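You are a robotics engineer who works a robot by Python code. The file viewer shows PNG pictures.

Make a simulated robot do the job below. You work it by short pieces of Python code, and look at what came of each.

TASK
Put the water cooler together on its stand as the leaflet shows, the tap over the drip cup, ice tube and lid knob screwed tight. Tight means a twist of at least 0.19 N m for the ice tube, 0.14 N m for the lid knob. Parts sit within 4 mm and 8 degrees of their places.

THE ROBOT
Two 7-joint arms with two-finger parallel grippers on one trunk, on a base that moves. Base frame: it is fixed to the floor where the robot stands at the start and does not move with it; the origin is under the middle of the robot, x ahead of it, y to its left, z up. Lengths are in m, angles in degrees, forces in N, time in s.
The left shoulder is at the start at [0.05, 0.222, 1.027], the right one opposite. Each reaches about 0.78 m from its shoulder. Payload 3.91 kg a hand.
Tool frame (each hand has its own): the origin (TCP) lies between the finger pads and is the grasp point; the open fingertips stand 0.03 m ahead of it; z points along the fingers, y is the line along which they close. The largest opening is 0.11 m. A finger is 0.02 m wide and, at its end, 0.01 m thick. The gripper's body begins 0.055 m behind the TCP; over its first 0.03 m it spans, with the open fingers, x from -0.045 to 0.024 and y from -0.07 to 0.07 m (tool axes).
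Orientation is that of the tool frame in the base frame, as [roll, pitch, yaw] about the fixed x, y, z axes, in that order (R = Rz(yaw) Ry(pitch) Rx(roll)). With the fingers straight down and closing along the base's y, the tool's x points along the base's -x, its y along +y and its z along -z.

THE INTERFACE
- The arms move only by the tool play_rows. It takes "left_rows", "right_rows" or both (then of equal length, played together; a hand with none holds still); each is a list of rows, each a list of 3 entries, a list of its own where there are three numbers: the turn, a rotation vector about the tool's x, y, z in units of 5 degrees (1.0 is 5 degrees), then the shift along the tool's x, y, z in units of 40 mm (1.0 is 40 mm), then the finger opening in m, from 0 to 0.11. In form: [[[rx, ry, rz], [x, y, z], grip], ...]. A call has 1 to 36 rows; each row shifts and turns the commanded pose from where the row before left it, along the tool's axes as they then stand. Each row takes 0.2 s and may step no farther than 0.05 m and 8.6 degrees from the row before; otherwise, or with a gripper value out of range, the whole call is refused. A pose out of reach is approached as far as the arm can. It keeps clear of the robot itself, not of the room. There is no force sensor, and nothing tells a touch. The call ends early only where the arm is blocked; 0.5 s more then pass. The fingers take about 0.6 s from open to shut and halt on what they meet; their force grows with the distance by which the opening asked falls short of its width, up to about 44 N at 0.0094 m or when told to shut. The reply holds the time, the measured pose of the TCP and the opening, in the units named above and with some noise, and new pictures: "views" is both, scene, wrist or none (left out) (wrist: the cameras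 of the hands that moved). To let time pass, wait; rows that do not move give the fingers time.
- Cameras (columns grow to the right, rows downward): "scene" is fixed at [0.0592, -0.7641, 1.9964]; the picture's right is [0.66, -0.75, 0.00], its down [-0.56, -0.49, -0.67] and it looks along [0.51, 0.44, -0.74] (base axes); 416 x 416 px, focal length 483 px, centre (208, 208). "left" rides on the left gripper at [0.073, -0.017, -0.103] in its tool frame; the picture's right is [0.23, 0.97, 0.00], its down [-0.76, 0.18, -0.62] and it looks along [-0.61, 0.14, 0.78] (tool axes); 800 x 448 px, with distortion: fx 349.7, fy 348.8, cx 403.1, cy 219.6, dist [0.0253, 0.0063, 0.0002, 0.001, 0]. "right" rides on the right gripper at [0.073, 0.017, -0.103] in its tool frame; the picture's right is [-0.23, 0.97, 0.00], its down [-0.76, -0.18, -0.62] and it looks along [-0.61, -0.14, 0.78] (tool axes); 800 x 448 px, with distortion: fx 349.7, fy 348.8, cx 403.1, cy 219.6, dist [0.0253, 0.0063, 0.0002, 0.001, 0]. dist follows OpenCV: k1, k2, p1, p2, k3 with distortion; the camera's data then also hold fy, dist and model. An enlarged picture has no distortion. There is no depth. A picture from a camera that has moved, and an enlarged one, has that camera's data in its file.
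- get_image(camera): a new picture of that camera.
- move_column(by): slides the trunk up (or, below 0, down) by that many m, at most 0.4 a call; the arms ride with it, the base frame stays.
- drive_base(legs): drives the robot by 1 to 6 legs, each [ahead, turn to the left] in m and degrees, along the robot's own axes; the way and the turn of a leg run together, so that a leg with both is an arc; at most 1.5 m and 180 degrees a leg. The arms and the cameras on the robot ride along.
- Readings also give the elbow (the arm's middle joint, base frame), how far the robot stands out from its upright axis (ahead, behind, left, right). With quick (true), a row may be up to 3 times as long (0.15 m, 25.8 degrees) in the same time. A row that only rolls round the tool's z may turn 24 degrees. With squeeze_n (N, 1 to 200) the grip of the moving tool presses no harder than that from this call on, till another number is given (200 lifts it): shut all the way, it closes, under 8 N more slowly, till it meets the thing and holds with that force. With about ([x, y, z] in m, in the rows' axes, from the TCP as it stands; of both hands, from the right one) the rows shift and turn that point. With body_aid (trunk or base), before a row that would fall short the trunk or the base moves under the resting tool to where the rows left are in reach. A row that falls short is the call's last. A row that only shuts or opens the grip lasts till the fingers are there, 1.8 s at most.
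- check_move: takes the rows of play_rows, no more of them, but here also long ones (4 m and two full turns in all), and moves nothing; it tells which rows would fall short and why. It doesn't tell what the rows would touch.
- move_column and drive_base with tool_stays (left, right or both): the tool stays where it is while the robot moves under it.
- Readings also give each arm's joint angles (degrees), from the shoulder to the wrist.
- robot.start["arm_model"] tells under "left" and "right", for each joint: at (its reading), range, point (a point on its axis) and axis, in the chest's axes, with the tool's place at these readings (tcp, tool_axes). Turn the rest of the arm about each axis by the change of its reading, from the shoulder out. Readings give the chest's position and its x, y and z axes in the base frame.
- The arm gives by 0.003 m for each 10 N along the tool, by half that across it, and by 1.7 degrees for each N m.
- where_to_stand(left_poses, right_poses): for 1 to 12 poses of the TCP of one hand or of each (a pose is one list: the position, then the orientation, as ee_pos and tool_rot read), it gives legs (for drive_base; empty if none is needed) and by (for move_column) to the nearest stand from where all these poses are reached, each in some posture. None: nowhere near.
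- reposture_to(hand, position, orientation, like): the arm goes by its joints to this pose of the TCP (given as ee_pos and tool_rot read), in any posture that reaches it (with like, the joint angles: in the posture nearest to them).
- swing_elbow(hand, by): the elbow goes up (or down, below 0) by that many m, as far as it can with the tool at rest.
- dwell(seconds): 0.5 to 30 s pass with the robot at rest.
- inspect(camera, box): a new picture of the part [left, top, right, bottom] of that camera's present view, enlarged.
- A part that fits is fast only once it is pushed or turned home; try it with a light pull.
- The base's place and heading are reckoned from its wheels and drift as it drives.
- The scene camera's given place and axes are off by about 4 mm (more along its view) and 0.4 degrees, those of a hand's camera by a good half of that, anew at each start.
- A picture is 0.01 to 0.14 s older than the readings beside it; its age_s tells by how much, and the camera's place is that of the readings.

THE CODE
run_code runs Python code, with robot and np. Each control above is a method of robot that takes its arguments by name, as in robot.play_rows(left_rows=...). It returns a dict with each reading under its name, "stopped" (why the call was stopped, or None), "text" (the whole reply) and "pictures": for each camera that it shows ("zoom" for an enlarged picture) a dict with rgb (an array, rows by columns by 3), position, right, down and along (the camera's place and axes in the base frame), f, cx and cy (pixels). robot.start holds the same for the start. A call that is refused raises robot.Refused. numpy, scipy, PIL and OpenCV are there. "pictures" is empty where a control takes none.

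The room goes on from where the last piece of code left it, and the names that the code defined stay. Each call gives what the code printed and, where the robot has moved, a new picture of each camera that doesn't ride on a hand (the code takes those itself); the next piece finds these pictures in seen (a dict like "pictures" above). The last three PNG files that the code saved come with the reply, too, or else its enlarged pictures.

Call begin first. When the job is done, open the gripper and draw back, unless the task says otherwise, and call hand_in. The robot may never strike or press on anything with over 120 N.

Request:
begin()

```text
The code runs in /workdir/runs/start0.
clock: 0.0
left_ee_pos: [0.4018, 0.0366, 1.2255]
left_tool_rot: [180.0, 0.1, 180.0]
left_gripper_width: 0.1099
left_joint angles: [148.6, 0.5, -117.4, 45.8, -31.0, 115.2, -135.7]
left_elbow: [0.2118, 0.2085, 1.278]
right_ee_pos: [0.3959, -0.3132, 1.0004]
right_tool_rot: [179.9, 0.0, 180.0]
right_gripper_width: 0.11
right_joint angles: [-21.8, 129.4, 31.2, 103.9, 126.1, -84.9, 30.4]
right_elbow: [0.1402, -0.4444, 1.2055]
trunk travel left (down, up): [-0.269, 0.213]
robot x, y, heading: [-0.001, 0.0007, 0.1]
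stands out: [0.45, 0.293, 0.293, 0.52]
chest position: [-0.0003, -0.0007, 1.0272]
chest axes: [[1.0, 0.0, 0.0], [0.0, 1.0, 0.0], [0.0, 0.0, 1.0]]
at 0 s; pictures: scene
```

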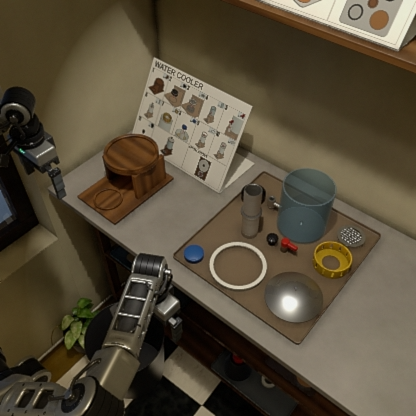

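```python
from PIL import Image
import json
print(robot.start.keys())
print(json.dumps(robot.start["arm_model"], default=str))
r=robot.inspect(camera="scene", box=[125,50,265,190])
print(r['text'])
Image.fromarray(r['pictures']['zoom']['rgb']).save('a.png')
r=robot.inspect(camera="scene", box=[170,160,390,350])
Image.fromarray(r['pictures']['zoom']['rgb']).save('b.png')
r=robot.inspect(camera="scene", box=[290,0,416,70])
Image.fromarray(r['pictures']['zoom']['rgb']).save('c.png')
```

```text
dict_keys(['stopped', 'text', 'clock', 'left_ee_pos', 'left_tool_rot', 'left_gripper_width', 'left_joint angles', 'left_elbow', 'right_ee_pos', 'right_tool_rot', 'right_gripper_width', 'right_joint angles', 'right_elbow', 'trunk travel left (down, up)', 'robot x, y, heading', 'stands out', 'chest position', 'chest axes', 'pictures', 'arm_model'])
{"left": {"at": [148.58, 0.46, -117.4, 45.85, -31.04, 115.16, -135.72], "range": [[-66.0, 170.0], [-23.0, 147.0], [-147.0, 147.0], [2.0, 144.0], [-164.0, 164.0], [-115.0, 115.0], [-172.0, 172.0]], "point": [[0.05, 0.1578, 0.0], [0.05, 0.2222, 0.0], [0.0965, 0.223, 0.0762], [0.2131, 0.2069, 0.2493], [0.2747, 0.1612, 0.3041], [0.4015, 0.0376, 0.3877], [0.4016, 0.0375, 0.3327]], "axis": [[0.0, -1.0, 0.0], [-0.8534, 0.0, 0.5213], [-0.5213, -0.0081, -0.8533], [0.7557, 0.4602, -0.466], [-0.6476, 0.6313, -0.4267], [0.698, 0.7161, 0.0004], [-0.0014, 0.0009, 1.0]], "slides": [false, false, false, false, false, false, false], "tcp": [0.4018, 0.0374, 0.1977], "tool_axes": [[-1.0, -0.0004, -0.0014], [-0.0004, 1.0, -0.0009], [0.0014, -0.0009, -1.0]]}, "right": {"at": [-21.77, 129.45, 31.22, 103.89, 126.05, -84.91, 30.44], "range": [[-66.0, 170.0], [-23.0, 147.0], [-147.0, 147.0], [2.0, 144.0], [-164.0, 164.0], [-115.0, 115.0], [-172.0, 172.0]], "point":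 [[0.05, -0.1578, 0.0], [0.05, -0.2222, 0.0], [0.071, -0.2912, 0.0527], [0.139, -0.4455, 0.1767], [0.2272, -0.4123, 0.1802], [0.3953, -0.3134, 0.1628], [0.3953, -0.3134, 0.1078]], "axis": [[0.0, -1.0, 0.0], [-0.9287, 0.0, 0.3709], [0.2357, -0.7722, 0.59], [-0.2364, 0.5434, 0.8055], [0.8585, 0.5051, -0.0888], [0.5071, -0.8619, -0.0004], [-0.0002, 0.0003, -1.0]], "slides": [false, false, false, false, false, false, false], "tcp": [0.3953, -0.3133, -0.0272], "tool_axes": [[-1.0, -0.0006, 0.0002], [-0.0006, 1.0, 0.0003], [-0.0002, 0.0003, -1.0]]}}
2.97 times; it has an f, cx and cy of its own
at 0 s; pictures: a.png, b.png, c.png
```

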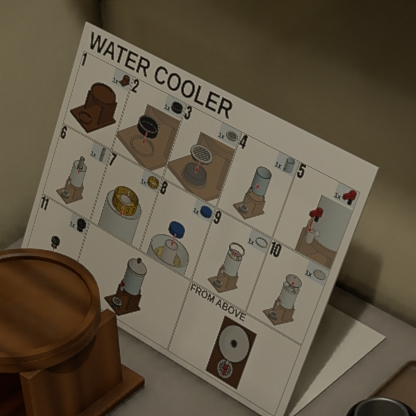

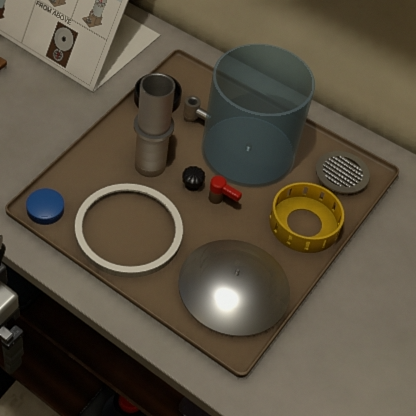

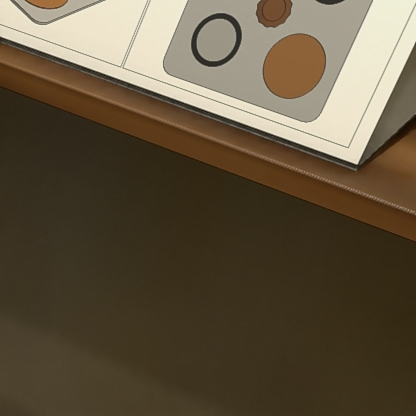

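```python
for c in ['left','right']:
    r=robot.get_image(camera=c)
    p=r['pictures'][c]
    print({k:(v if k!='rgb' else v.shape) for k,v in p.items()})
    Image.fromarray(p['rgb']).save(c+'.png')
r=robot.inspect(camera="scene", box=[130,70,200,140])
Image.fromarray(r['pictures']['zoom']['rgb']).save('a.png')
print({k:(v if k!='rgb' else v.shape) for k,v in r['pictures']['zoom'].items()})
```

```text
{'position': array([0.3302, 0.02  , 1.3269]), 'right': array([-0.2283,  0.9736, -0.0012]), 'down': array([0.7607, 0.1791, 0.6237]), 'along': array([ 0.6076,  0.1415, -0.7816]), 'f': 349.7, 'cx': 403.1, 'cy': 219.6, 'fy': 348.8, 'dist': array([0.0253, 0.0063, 0.0002, 0.001 , 0.    ]), 'model': 'radial', 'age_s': 0.106, 'rgb': (448, 800, 3)}
{'position': array([ 0.3219, -0.2964,  1.1031]), 'right': array([0.2258, 0.9742, 0.001 ]), 'down': array([ 0.7605, -0.1768,  0.6248]), 'along': array([ 0.6087, -0.1404, -0.7808]), 'f': 349.7, 'cx': 403.1, 'cy': 219.6, 'fy': 348.8, 'dist': array([0.0253, 0.0063, 0.0002, 0.001 , 0.    ]), 'model': 'radial', 'age_s': 0.105, 'rgb': (448, 800, 3)}
{'position': array([ 0.0592, -0.7641,  1.9964]), 'right': array([ 0.6574, -0.7536,  0.    ]), 'down': array([-0.5588, -0.4875, -0.6709]), 'along': array([ 0.5056,  0.4411, -0.7415]), 'f': 2872.5, 'cx': 463.5, 'cy': 820.1, 'age_s': 0.078, 'rgb': (416, 416, 3)}
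at 0 s; pictures: left.png, right.png, a.png
```

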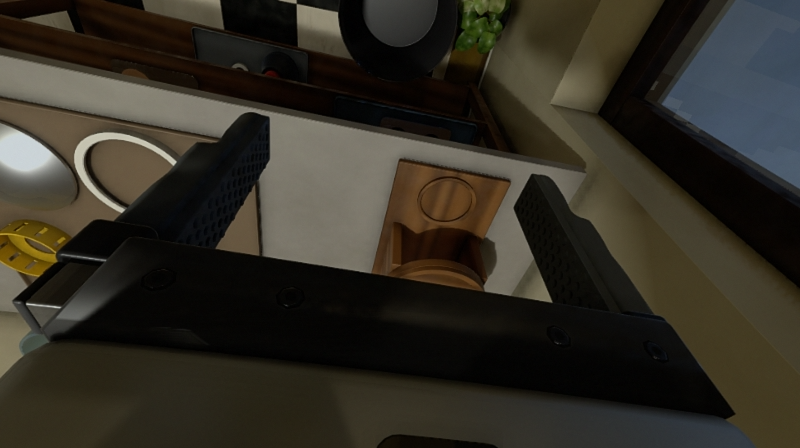

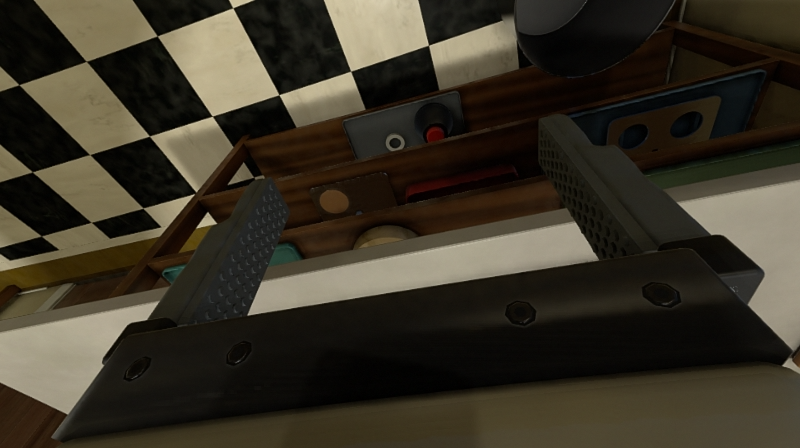

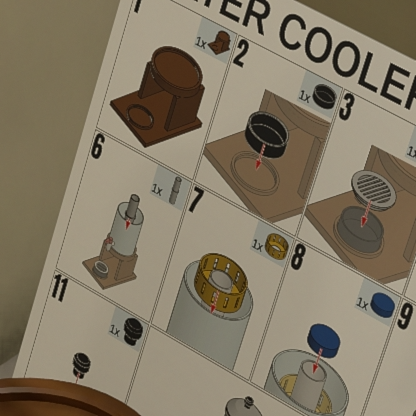

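```python
def zoom(cam, box, name=None, up=1):
    r=robot.inspect(camera=cam, box=[int(b) for b in box])
    p=r['pictures']['zoom']
    if name:
        im=Image.fromarray(p['rgb'])
        if up!=1: im=im.resize((int(im.width*up),int(im.height*up)),Image.LANCZOS)
        im.save(name)
    return p
zoom('scene',[180,85,250,155],'a.png',2)
zoom('scene',[130,110,200,180],'b.png',2)
zoom('scene',[175,120,245,190],'c.png',2)
```

```text
at 0 s; pictures: a.png, b.png, c.png
```

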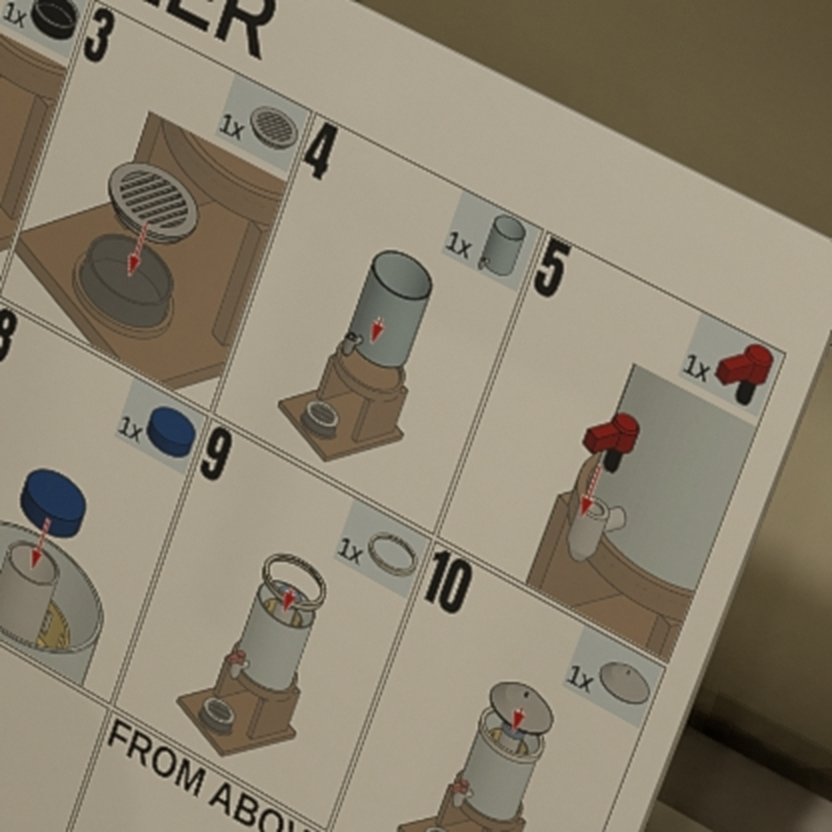

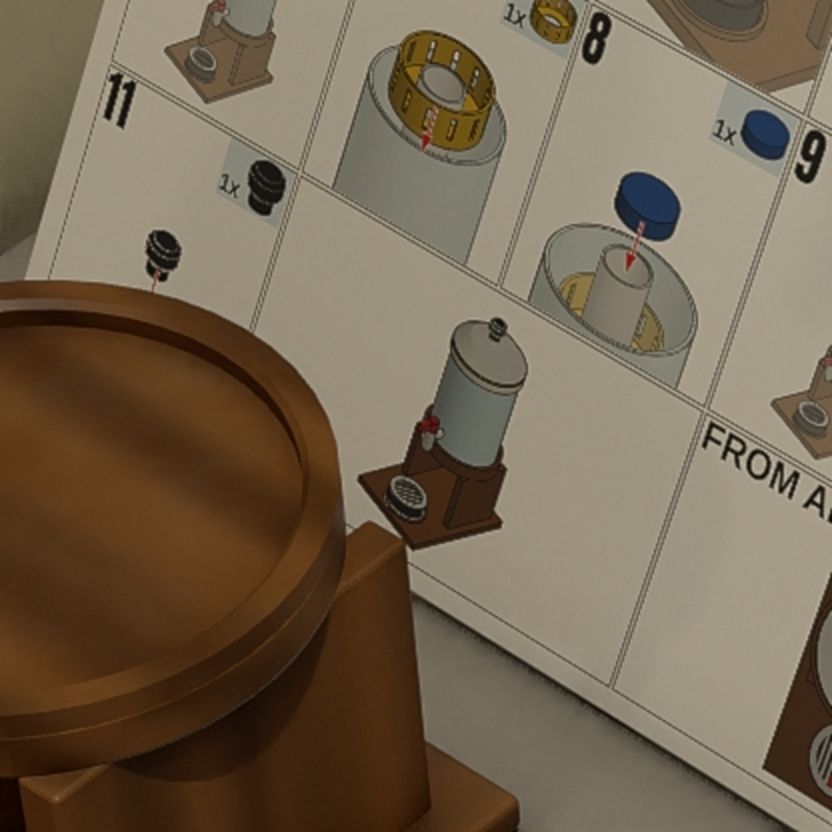

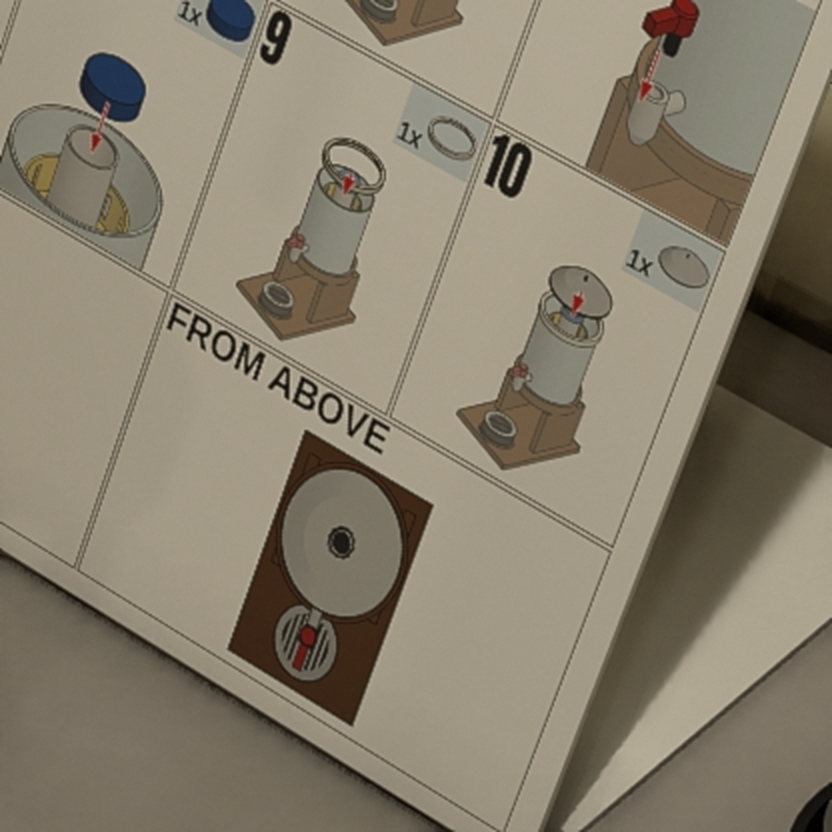

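```python
zoom('scene',[230,175,300,245],'a.png',2)
zoom('scene',[270,165,350,245],'b.png',2)
zoom('scene',[300,215,370,285],'c.png',2)
```

```text
at 0 s; pictures: a.png, b.png, c.png
```

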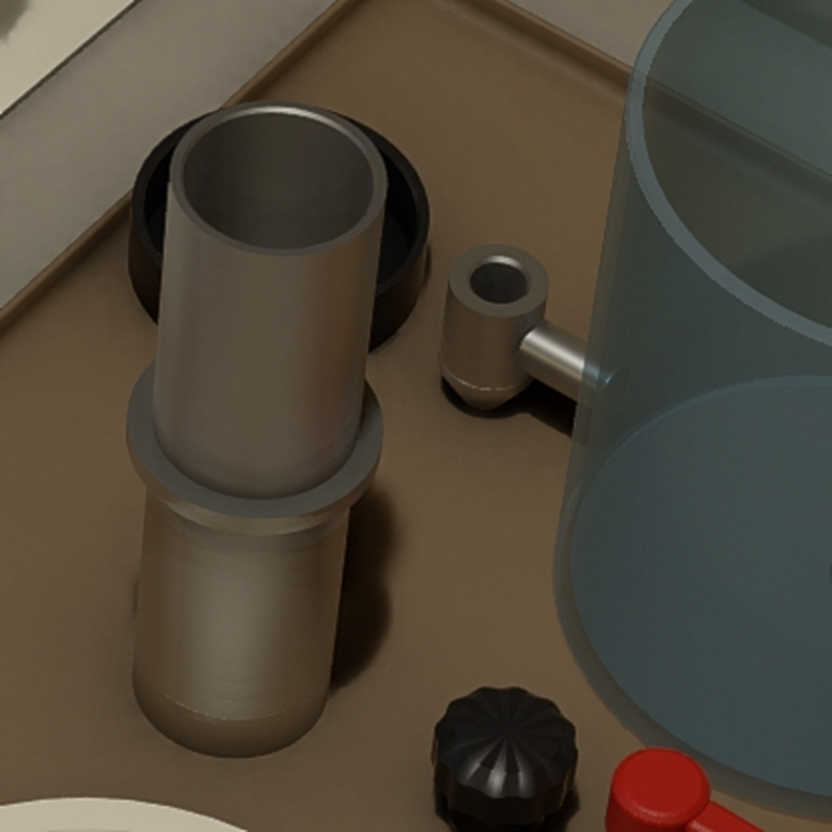

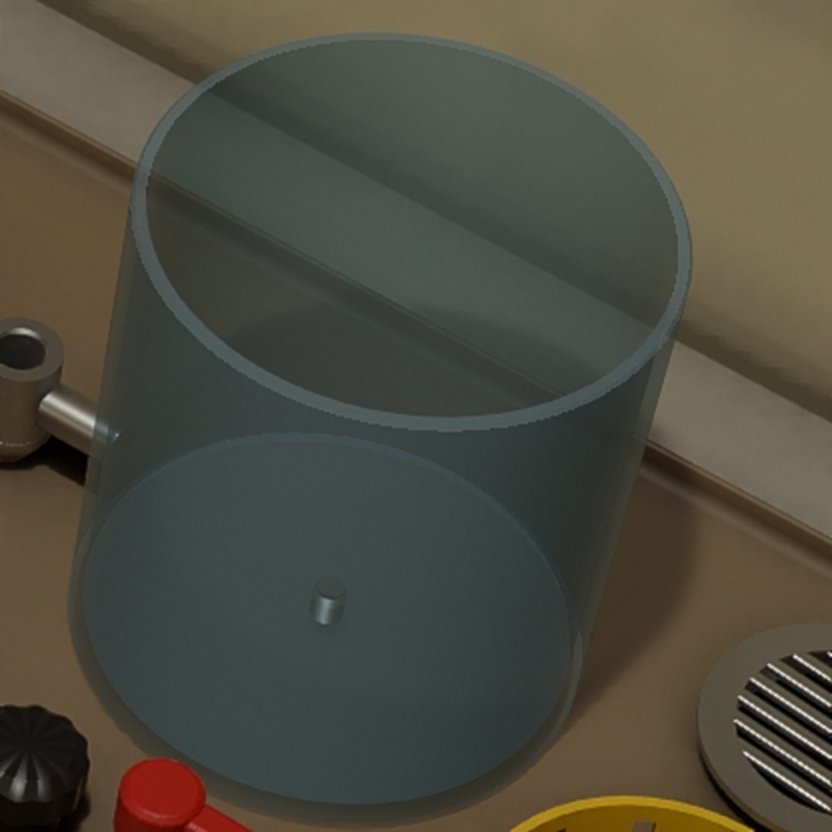

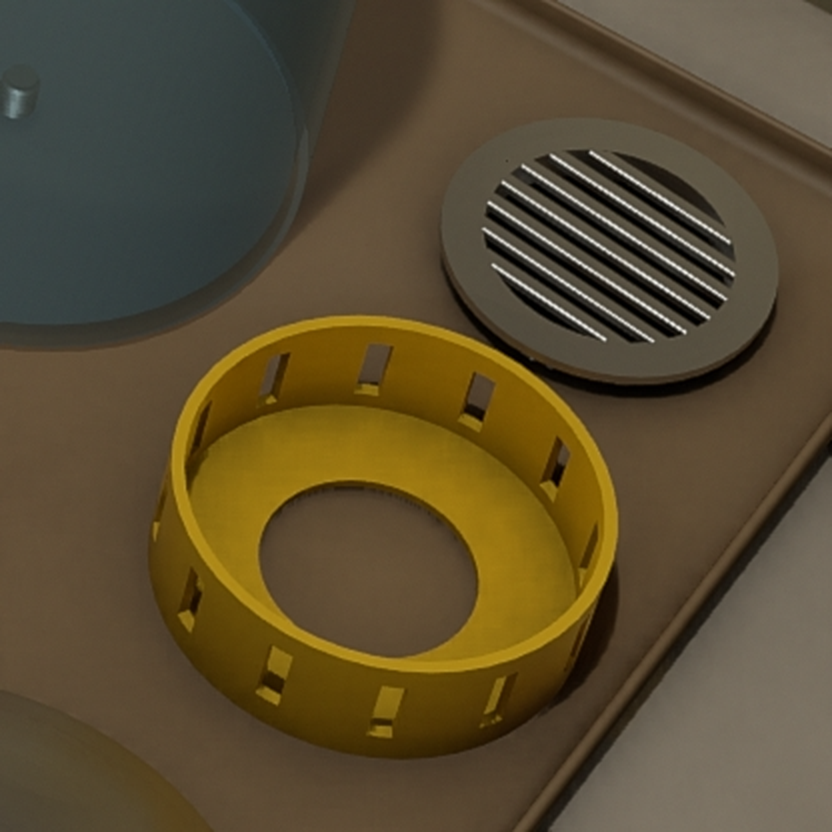

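```python
zoom('scene',[255,260,330,335],'a.png',2)
zoom('scene',[180,220,275,315],'b.png',2)
zoom('scene',[72,125,177,230],'c.png',2)
```

```text
at 0 s; pictures: a.png, b.png, c.png
```

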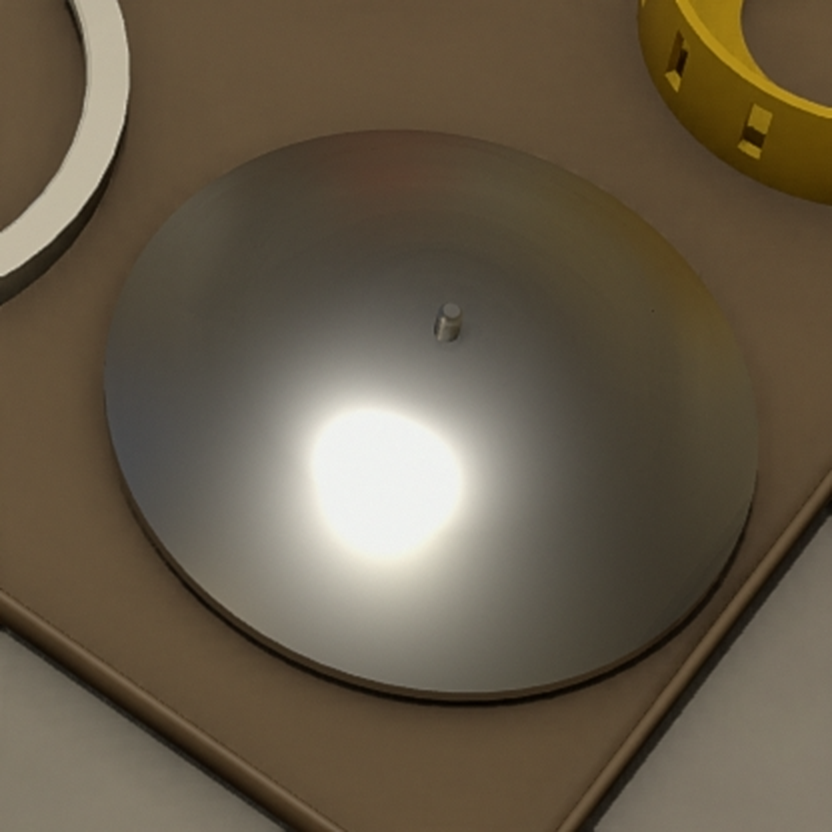

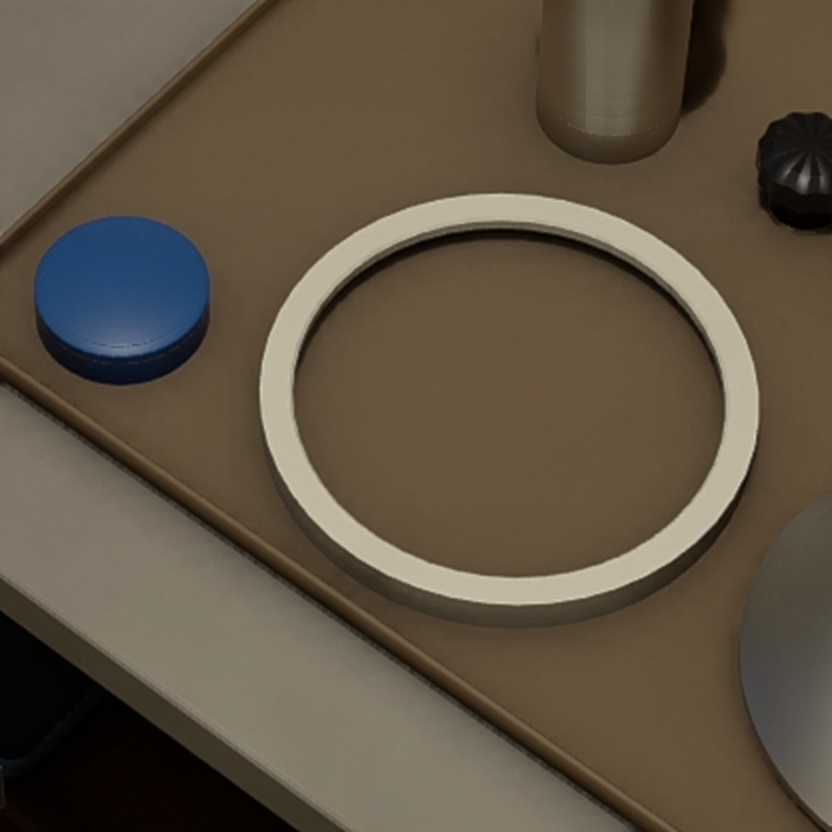

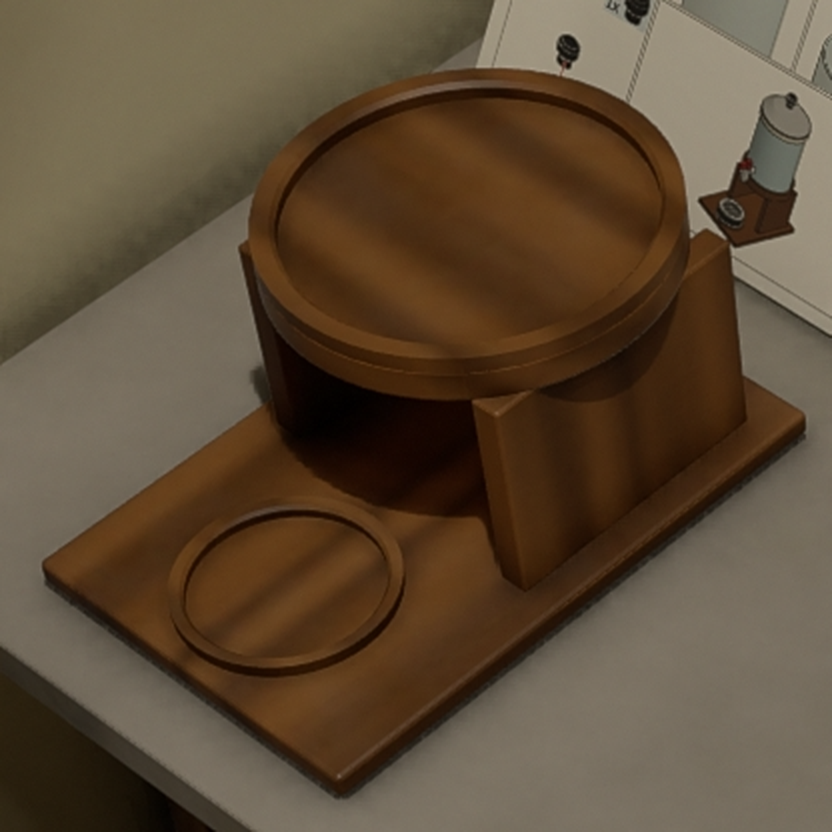

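```python
import cv2
from scipy.spatial.transform import Rotation as Rot
from scipy.optimize import least_squares
np.set_printoptions(precision=4, suppress=True, linewidth=150)
def Rc(p): 
    R=np.array([p['right'],p['down'],p['along']],float).T
    u,s,vt=np.linalg.svd(R); return u@vt
def Kof(p): return np.array([[p['f'],0,p['cx']],[0,p.get('fy',p['f']),p['cy']],[0,0,1.]])
def ray(p,uv):
    uv=np.array(uv,float).reshape(-1,1,2)
    d=p.get('dist',None)
    n=cv2.undistortPoints(uv,Kof(p),None if d is None else np.array(d,float)).reshape(-1,2)
    v=np.c_[n,np.ones(len(n))]@Rc(p).T
    v/=np.linalg.norm(v,axis=1)[:,None]
    return v[0] if len(v)==1 else v
def proj(p,X):
    X=np.array(X,float).reshape(-1,3)
    Xc=(X-p['position'])@Rc(p)
    d=p.get('dist',None)
    uv,_=cv2.projectPoints(Xc,np.zeros(3),np.zeros(3),Kof(p),None if d is None else np.array(d,float))
    uv=uv.reshape(-1,2)
    return uv[0] if len(uv)==1 else uv
def onz(p,uv,z):
    v=np.atleast_2d(ray(p,uv)); t=(z-p['position'][2])/v[:,2]
    X=p['position']+v*t[:,None]
    return X[0] if len(X)==1 else X
def tri(*obs):
    A=np.zeros((3,3));b=np.zeros(3)
    for p,uv in obs:
        v=ray(p,uv);M=np.eye(3)-np.outer(v,v);A+=M;b+=M@p['position']
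    X=np.linalg.solve(A,b)
    res=[np.linalg.norm(np.cross(X-p['position'],ray(p,uv))) for p,uv in obs]
    return X,np.array(res)
S=robot.start['pictures']['scene']
pl=robot.get_image(camera='left')['pictures']['left']
zs=zoom('scene',[72,125,177,230])
zl=zoom('left',[360,130,540,310],'a.png',1.5)
print(zl['rgb'].shape, zl['f'],zl['cx'],zl['cy'])
print(tri((zs,(44/2,568/2)),(pl,(510,181))))
print(tri((zs,(340/2,781/2)),(pl,(400,159))))
```

```text
(448, 800, 3) 869.8 284.1 222.9
(array([0.5787, 0.2444, 0.8757]), array([0.0068, 0.0068]))
(array([0.5828, 0.0731, 0.872 ]), array([0.0075, 0.0075]))
at 0 s; pictures: a.png
```

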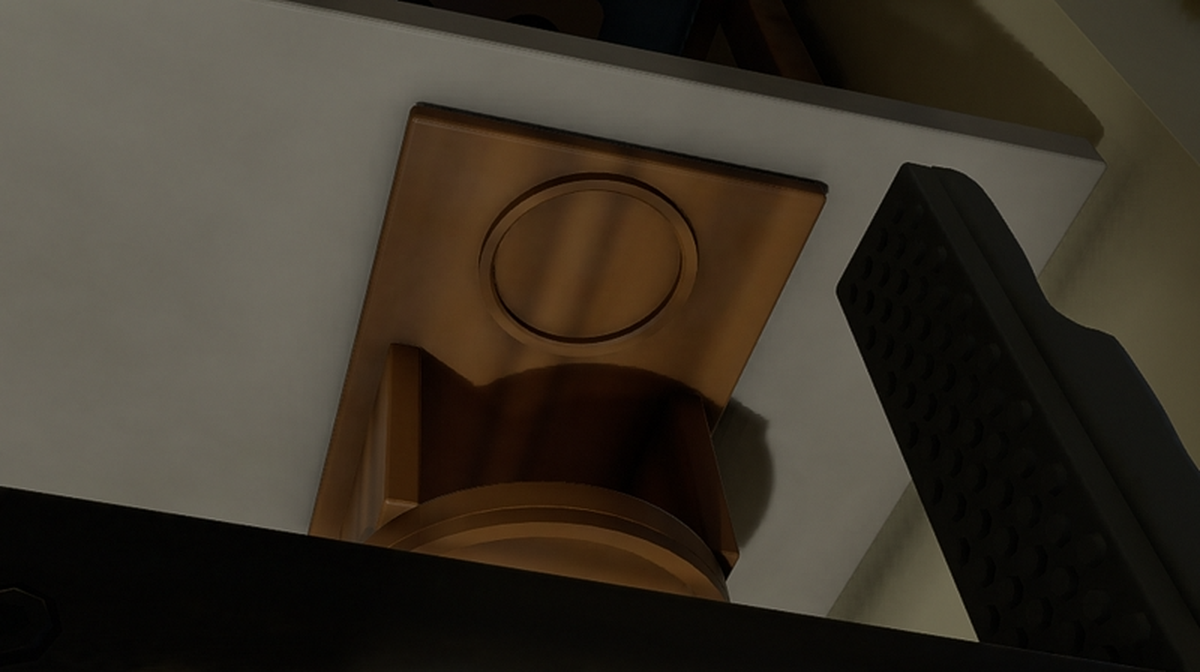

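```python
print(tri((zs,(44/2,568/2)),(zl,(826/1.5,194/1.5))))
print(tri((zs,(340/2,781/2)),(zl,(412/1.5,108/1.5))))
for n,uv,z in [('tray fl',(174,254),.865),('tray fr',(299,344),.865),('tray br',(380,236),.865),('tray bl',(263,172),.865),
 ('cap',(194,253),.88),('ring',(238,265),.875),('lid',(294,298),.87),('basket',(331,263),.865),('grate',(351,236),.87),('tank',(301.5,225),.87),('tube',(249.5,233),.865),('knob',(272,239),.885),('handle',(285,242),.89),('cup',(253.5,193),.885),
 ('stand ring',(108,199),.875),('stand top',(131,153),.99),('table corner',(49,190),.86),('table back',(400,228),.86),('table back2',(250,152),.86),('leaflet br',(220,192),.86),('table front',(330,416),.86)]:
    print(n,onz(S,uv,z))
```

```text
(array([0.5807, 0.2473, 0.8729]), array([0.0061, 0.0061]))
(array([0.5821, 0.0719, 0.8736]), array([0.0074, 0.0074]))
tray fl [ 0.6298 -0.1352  0.865 ]
tray fr [ 0.6334 -0.5671  0.865 ]
tray br [ 1.0844 -0.5544  0.865 ]
tray bl [ 1.0768 -0.1234  0.865 ]
cap [ 0.6625 -0.1844  0.88  ]
ring [ 0.7158 -0.3039  0.875 ]
lid [ 0.7332 -0.483   0.87  ]
basket [ 0.9021 -0.496   0.865 ]
grate [ 1.023  -0.4901  0.87  ]
tank [ 0.9618 -0.3546  0.87  ]
tube [ 0.8363 -0.2523  0.865 ]
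knob [ 0.8479 -0.3249  0.885 ]
handle [ 0.8602 -0.3619  0.89  ]
cup [ 0.961 -0.17   0.885]
stand ring [0.6437 0.1681 0.875 ]
stand top [0.7619 0.1688 0.99  ]
table corner [0.551  0.3574 0.86  ]
table back [ 1.1577 -0.5846  0.86  ]
table back2 [ 1.1334 -0.0244  0.86  ]
leaflet br [ 0.9129 -0.0714  0.86  ]
table front [ 0.5346 -0.7188  0.86  ]
at 0 s; pictures: none, as the robot has not moved
```

```python
AM=robot.start['arm_model']
def fk(hand,q,full=False):
    m=AM[hand]; R=np.eye(3); t=np.zeros(3); pts=[]
    for i in range(7):
        a=np.array(m['axis'][i]); a=a/np.linalg.norm(a); p=np.array(m['point'][i])
        pts.append(R@p+t)
        Ri=Rot.from_rotvec(a*np.radians(q[i]-m['at'][i])).as_matrix()
        ti=p-Ri@p
        t=R@ti+t; R=R@Ri
    P=R@np.array(m['tcp'])+t; A=R@np.array(m['tool_axes']).T
    return (P,A,np.array(pts)) if full else (P,A)
for h in ['left','right']:
    P,A,pts=fk(h,np.zeros(7),True); print(h,P,'\n',A,'\n',pts)
for x in [0.8,0.85,0.9,0.95]:
    for uv in [(232,0),(416,70)]:
        v=ray(S,uv); print(x,S['position']+v*(x-S['position'][0])/v[0])
for z in [0,0.15,0.3]: print('bin',onz(S,(125,345),z),onz(S,(165,350),z),onz(S,(85,345),z))
for pos in [[0.961,-0.17,0.89],[1.023,-0.49,0.89],[0.644,0.168,0.9],[0.762,0.168,1.17]]:
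    print(pos, robot.where_to_stand(right_poses=[pos+[180,0,180]])['text'])
    print(pos, robot.where_to_stand(left_poses=[pos+[180,0,180]])['text'])
```

```text
left [ 0.05    0.2224 -0.7756] 
 [[-1.     -0.0002 -0.    ]
 [-0.0002  1.      0.0003]
 [ 0.      0.0003 -1.    ]] 
 [[ 0.05    0.1578  0.    ]
 [ 0.05    0.2222  0.    ]
 [ 0.05    0.2223 -0.0893]
 [ 0.0701  0.2223 -0.2976]
 [ 0.0501  0.2223 -0.3898]
 [ 0.05    0.2223 -0.5856]
 [ 0.05    0.2223 -0.6406]]
right [ 0.0501 -0.2221 -0.7757] 
 [[-1.     -0.      0.0001]
 [-0.      1.     -0.    ]
 [-0.0001 -0.     -1.    ]] 
 [[ 0.05   -0.1578  0.    ]
 [ 0.05   -0.2222  0.    ]
 [ 0.05   -0.2222 -0.0893]
 [ 0.07   -0.2221 -0.2977]
 [ 0.0501 -0.2221 -0.3898]
 [ 0.0501 -0.2221 -0.5857]
 [ 0.0501 -0.2222 -0.6407]]
0.8 [ 0.8    -0.1805  1.5657]
0.8 [ 0.8    -0.5641  1.5667]
0.85 [ 0.85   -0.1411  1.5366]
0.85 [ 0.85   -0.5506  1.5377]
0.9 [ 0.9    -0.1018  1.5075]
0.9 [ 0.9    -0.5371  1.5087]
0.95 [ 0.95   -0.0624  1.4785]
0.95 [ 0.95   -0.5236  1.4797]
bin [ 0.5612  0.1622 -0.    ] [ 0.6609  0.012  -0.    ] [0.4446 0.2958 0.    ]
bin [0.5235 0.0926 0.15  ] [ 0.6157 -0.0463  0.15  ] [0.4157 0.2162 0.15  ]
bin [0.4858 0.023  0.3   ] [ 0.5705 -0.1047  0.3   ] [0.3867 0.1365 0.3   ]
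[0.961, -0.17, 0.89] legs: [[0.0, -54.5], [0.6452, 0.0], [0.0, 144.5]]
by: 0.0
[0.961, -0.17, 0.89] legs: [[0.0, -54.5], [0.6452, 0.0], [0.0, 24.5]]
by: 0.0
[1.023, -0.49, 0.89] legs: [[0.0, -54.5], [0.6452, 0.0], [0.0, 114.5]]
by: -0.1
[1.023, -0.49, 0.89] legs: [[0.0, -54.5], [0.6452, 0.0], [0.0, -5.5]]
by: -0.1
[0.644, 0.168, 0.9] legs: [[0.0, 90.0]]
by: 0.0
[0.644, 0.168, 0.9] legs: [[0.0, -60.0]]
by: 0.0
[0.762, 0.168, 1.17] legs: None
by: None
[0.762, 0.168, 1.17] legs: [[0.0, -59.0], [0.4373, 0.0], [0.0, 29.0]]
by: 0.2
at 0 s; pictures: scene
```

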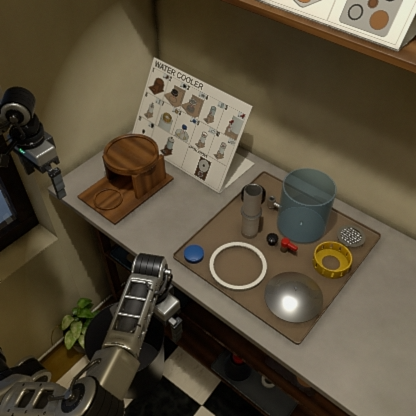

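```python
from scipy.spatial.transform import Slerp
last={'r':robot.start}
def eul(e): return Rot.from_euler('xyz',e,degrees=True).as_matrix()
def toeul(R): return Rot.from_matrix(R).as_euler('xyz',degrees=True)
def meas(h,r=None):
    r=r or last['r']; return np.array(r[h+'_ee_pos'],float), eul(r[h+'_tool_rot'])
cmd={h:meas(h) for h in ['left','right']}
grip={'left':0.11,'right':0.11}
def sync(h=None):
    for k in ([h] if h else ['left','right']): cmd[k]=meas(k)
def Rz(a): return Rot.from_euler('z',a,degrees=True).as_matrix()
def Ry(a): return Rot.from_euler('y',a,degrees=True).as_matrix()
def Rx(a): return Rot.from_euler('x',a,degrees=True).as_matrix()
DOWN=eul([180,0,180])
def ori(yaw=0,tilt=0,spin=0):
    # fingers down, leaned forward (away from the robot) by tilt, heading yaw, spun about the tool's z
    return Rz(yaw)@Ry(-tilt)@DOWN@Rz(spin)
def mkrows(P0,R0,way,g0,v=0.03,w=7.0):
    rows=[];P,R=P0.copy(),R0.copy();g=g0
    for wp in way:
        P1=np.array(wp[0],float) if wp[0] is not None else P
        R1=wp[1] if wp[1] is not None else R
        if len(wp)>2 and wp[2] is not None: g=wp[2]
        rv=Rot.from_matrix(R.T@R1).as_rotvec()
        n=max(1,int(np.ceil(max(np.linalg.norm(P1-P)/v,np.degrees(np.linalg.norm(rv))/w)-1e-6)))
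        dP=(P1-P)/n
        for i in range(n):
            rows.append([list(map(float,np.degrees(rv/n)/5)),list(map(float,R.T@dP/0.04)),float(g)])
            R=R@Rot.from_rotvec(rv/n).as_matrix();P=P+dP
    return rows,P,R,g
def report(h,r=None):
    r=r or last['r']; P,R=meas(h,r)
    print(h,'pos',P,'rot',r[h+'_tool_rot'],'dP(mm)',np.round((P-cmd[h][0])*1000,1),'dR',np.round(np.degrees(Rot.from_matrix(R@cmd[h][1].T).as_rotvec()),2),'w',r[h+'_gripper_width'],'q',r[h+'_joint angles'],'elb',r[h+'_elbow'],'chest',r['chest position'], 't',r['clock'])
def go(h,way,v=0.03,w=7.0,quiet=False,**kw):
    rows,P,R,g=mkrows(*cmd[h],way,grip[h],v,w)
    for i in range(0,len(rows),36):
        r=robot.play_rows(**{h+'_rows':rows[i:i+36]},**kw); last['r']=r
        if r['stopped']:
            print('STOPPED',r['stopped']); print(r['text']); sync(h); grip[h]=g; raise RuntimeError('stopped')
    cmd[h]=(P,R);grip[h]=g
    if not quiet: report(h)
    return r
def chk(h,way,v=0.2,w=30):
    rows,P,R,g=mkrows(*cmd[h],way,grip[h],v,w)
    r=robot.check_move(**{h+'_rows':rows}); print(r['text']); return r
def pic(c,name=None):
    p=robot.get_image(camera=c)['pictures'][c]
    if name: Image.fromarray(p['rgb']).save(name)
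    return p
chk('right',[([0.36,-0.30,1.03],ori(0,-28))])
```

```text
every row is in reach
at 0 s; pictures: scene
```

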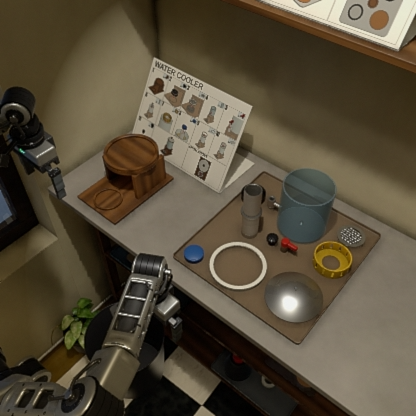

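```python
pr0=pic('right')
print(ori(0,20)[:,2])
r=go('right',[([0.34,-0.28,1.03],ori(0,-25))])
print(r['text'])
pr1=pic('right','a.png')
```

```text
[ 0.342   0.     -0.9397]
right pos [ 0.3394 -0.2796  1.0304] rot [-179.8, -24.8, -180.0] dP(mm) [-0.6  0.4  0.4] dR [-0.18 -0.2   0.08] w 0.11 q [-25.8, 138.3, 33.5, 98.4, 144.3, -104.1, 31.3] elb [0.1657, -0.4146, 1.226] chest [-0.0003, -0.0006, 1.0272] t 1.2
clock: 1.2
left_ee_pos: [0.4019, 0.0367, 1.2254]
left_tool_rot: [179.9, 0.1, 180.0]
left_gripper_width: 0.1099
left_joint angles: [148.6, 0.5, -117.4, 45.8, -31.0, 115.2, -135.7]
left_elbow: [0.2118, 0.2085, 1.278]
right_ee_pos: [0.3394, -0.2796, 1.0304]
right_tool_rot: [-179.8, -24.8, -180.0]
right_gripper_width: 0.11
right_joint angles: [-25.8, 138.3, 33.5, 98.4, 144.3, -104.1, 31.3]
right_elbow: [0.1657, -0.4146, 1.226]
right joints allow a turn about the tool's z of: [150.0, -210.0]
trunk travel left (down, up): [-0.269, 0.213]
robot x, y, heading: [-0.001, 0.0007, 0.1]
stands out: [0.476, 0.293, 0.293, 0.486]
chest position: [-0.0003, -0.0006, 1.0272]
chest axes: [[1.0, 0.0, -0.0001], [0.0, 1.0, -0.0001], [0.0001, 0.0001, 1.0]]
at 1 s; pictures: scene, a.png
```

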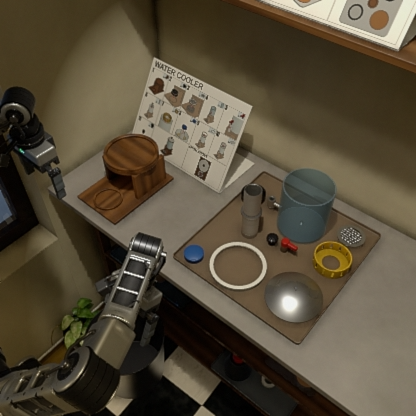

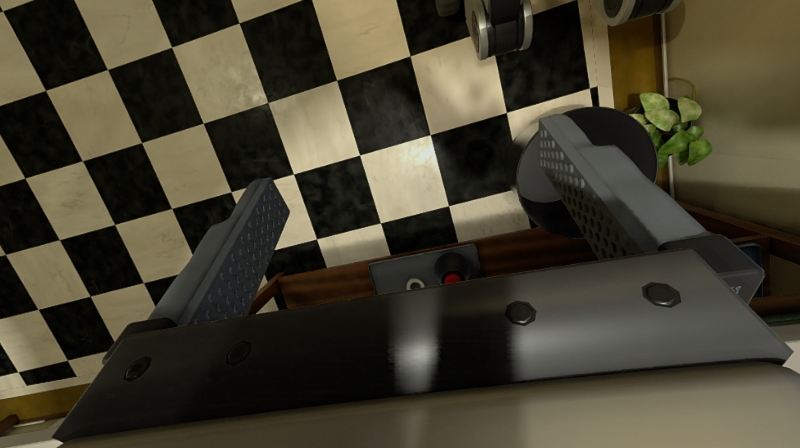

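```python
for n,uv,z in [('wheel r',(500,58),.05),('wheel r2',(470,20),.05),('wheel l',(620,25),.05),('wall base',(600,90),0),('wall base2',(585,10),0),('bin bottom edge',(517,175),0),('shelf leg',(280,276),0.0)]:
    print(n,onz(pr1,uv,z))
# bin rim fit, two views
def circ(c,r,n=90,nrm=None):
    t=np.linspace(0,2*np.pi,n,endpoint=False)
    return np.array(c)+r*np.c_[np.cos(t),np.sin(t),0*t]
def fitcirc(obs,c0,r0,fixz=None,fixr=None):
    def unpack(x): return x[0],x[1],(x[2] if fixz is None else fixz),(x[3] if fixr is None else fixr)
    def f(x):
        cx,cy,z,r=unpack(x); out=[]
        for p,uvs in obs:
            X=np.atleast_2d(onz(p,uvs,z)); out+=list(np.hypot(X[:,0]-cx,X[:,1]-cy)-r)
        return np.array(out)
    s=least_squares(f,[*c0,r0]); return np.array(unpack(s.x)),np.sqrt(np.mean(s.fun**2))
print(fitcirc([(pl,[(339,10),(350,55),(380,77),(420,75),(450,50),(460,10)]),(pr1,[(517,180),(530,220),(560,235),(657,150),(640,120),(590,107)])],[.5,.1,.3],.12))
print(tri((pr0,(434,134)),(pl,(272,74)),(pr1,(452,280))))
print('shelf front bottom',tri((pr0,(345,120)),(pl,(192,28)),(pr1,(369,262))))
zoom('right',[420,0,760,240],'a.png')
```

```text
wheel r [ 0.1587 -0.0575  0.05  ]
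wheel r2 [ 0.0436 -0.124   0.05  ]
wheel l [0.1521 0.256  0.05  ]
wall base [0.3042 0.218  0.    ]
wall base2 [0.0838 0.1926 0.    ]
bin bottom edge [ 0.5059 -0.0436  0.    ]
shelf leg [ 0.7115 -0.9282  0.    ]
(array([0.4861, 0.044 , 0.3153, 0.1513]), np.float64(0.002682556650689684))
(array([ 0.7455, -0.3035,  0.1951]), array([0.007 , 0.0046, 0.0027]))
shelf front bottom (array([ 0.6831, -0.5546,  0.1187]), array([0.0027, 0.0061, 0.0088]))
at 1 s; pictures: a.png
```

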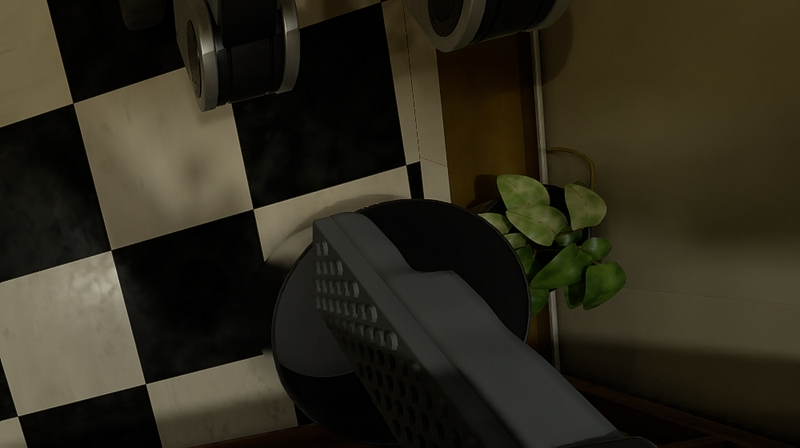

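```python
go('right',[([0.40,-0.30,1.03],ori(0,5)),(None,ori(0,5,-90)),(None,ori(0,5,-175))],w=8)
pr2=pic('right','a.png')
```

```text
right pos [ 0.3993 -0.3002  1.0289] rot [-179.6, -5.2, -4.7] dP(mm) [-0.7 -0.2 -1.1] dR [-0.06 -0.22  0.32] w 0.11 q [-33.9, 121.4, 56.2, 104.3, 116.4, -95.4, -136.0] elb [0.1539, -0.4679, 1.1607] chest [-0.0003, -0.0007, 1.0274] t 7.1
at 7 s; pictures: scene, a.png
```

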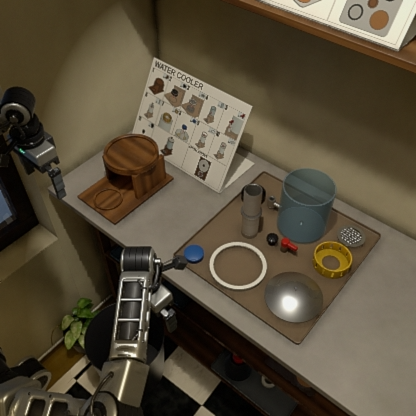

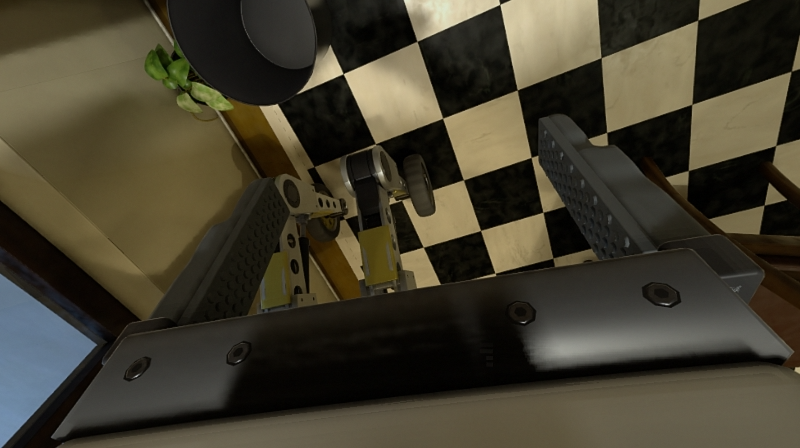

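```python
print('knee R',tri((pr2,(360,150)),(pr1,(502,52))))
for n,uv,z in [('wheel r',(420,190),.08),('wheel l',(322,228),.08),('chair1',(648,158),0),('chair2',(768,165),0),('wall',(330,280),0),('wall',(250,160),0)]:
    print(n,onz(pr2,uv,z))
print(fitcirc([(pl,[(339,10),(350,55),(380,77),(420,75),(450,50),(460,10)]),(pr1,[(517,180),(530,220),(560,235),(657,150),(640,120),(590,107)]),(pr2,[(167,5),(190,65),(230,98),(270,104),(305,80),(317,40)])],[.5,.1,.3],.12))
go('right',[(None,ori(0,5,-120))],w=8,quiet=True); pa=pic('right','a.png')
go('right',[(None,ori(0,5,-60))],w=8,quiet=True); pb=pic('right','b.png')
go('right',[(None,ori(0,5,0)),(None,ori(0,5,70))],w=8,quiet=True); pc=pic('right','c.png')
```

```text
knee R (array([ 0.1955, -0.1104,  0.3711]), array([0.0011, 0.0011]))
wheel r [-0.1015 -0.1718  0.08  ]
wheel l [-0.1505  0.2223  0.08  ]
chair1 [-0.2502 -0.9294  0.    ]
chair2 [-0.3913 -1.2897  0.    ]
wall [-0.4664  0.3508  0.    ]
wall [0.1469 0.3825 0.    ]
(array([0.4891, 0.0455, 0.3082, 0.1513]), np.float64(0.0030210052458347035))
at 15 s; pictures: scene, a.png, b.png, c.png
```

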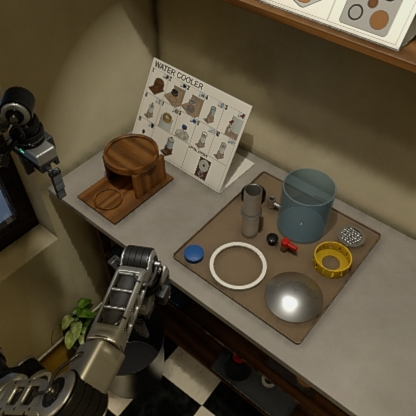

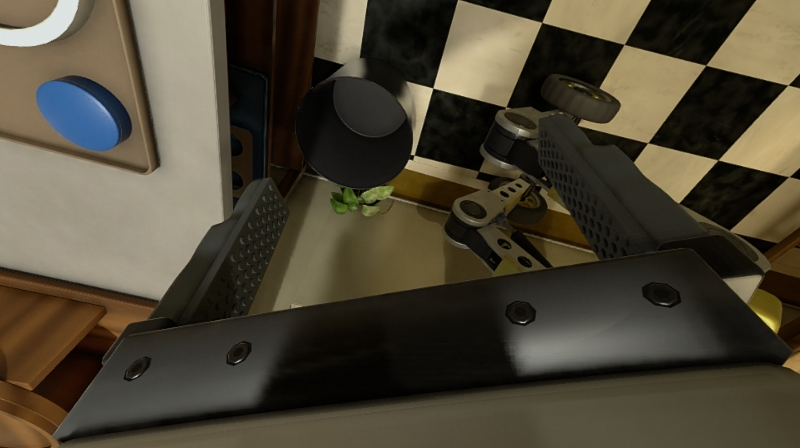

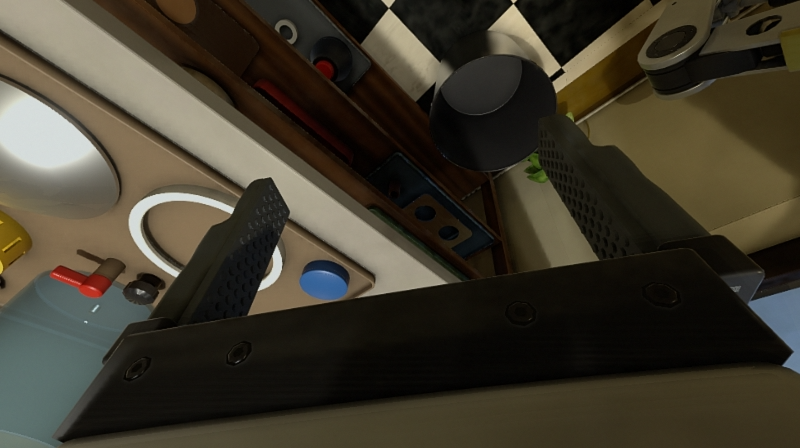

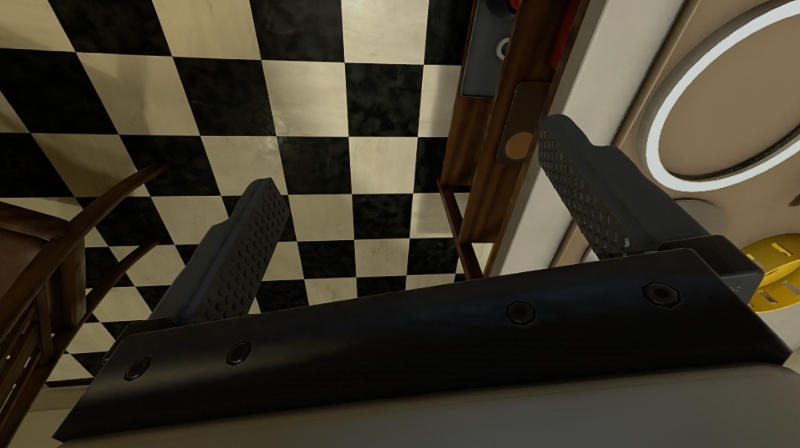

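```python
go('right',[(None,ori(0,5,0))],w=8)
zoom('scene',[0,80,120,200],'a.png',2)
zoom('scene',[90,235,210,355],'b.png',2)
print('wheel',tri((pr2,(420,185)),(pa,(583,97))))
print('wheel l',tri((pr2,(322,225)),(pa,(527,200))))
print('knee l',tri((pr2,(291,193)),(pa,(474,210))))
print('cap',tri((pa,(75,115)),(pb,(324,282)),(S,(194,252))),tri((pa,(75,115)),(pb,(324,282))))
print('tray corner',tri((pa,(156,171)),(pb,(376,279))))
```

```text
right pos [ 0.3993 -0.2987  1.0301] rot [-179.8, 5.1, -179.9] dP(mm) [-0.7  1.3  0.1] dR [-0.2  -0.1   0.08] w 0.11 q [-22.1, 128.0, 39.1, 104.2, 123.4, -87.3, 34.7] elb [0.1367, -0.4512, 1.1985] chest [-0.0012, -0.0005, 1.0276] t 17.0
wheel (array([-0.1463, -0.1593, -0.0391]), array([0.0024, 0.0024]))
wheel l (array([-0.0991,  0.1732,  0.1342]), array([0.0145, 0.0145]))
knee l (array([0.1506, 0.0861, 0.4001]), array([0.0012, 0.0012]))
cap (array([ 0.685 , -0.166 ,  0.8436]), array([0.0004, 0.0029, 0.0027])) (array([ 0.6813, -0.1697,  0.8468]), array([0.0015, 0.0015]))
tray corner (array([ 0.613 , -0.1387,  0.8556]), array([0.0008, 0.0008]))
at 17 s; pictures: scene, a.png, b.png
```

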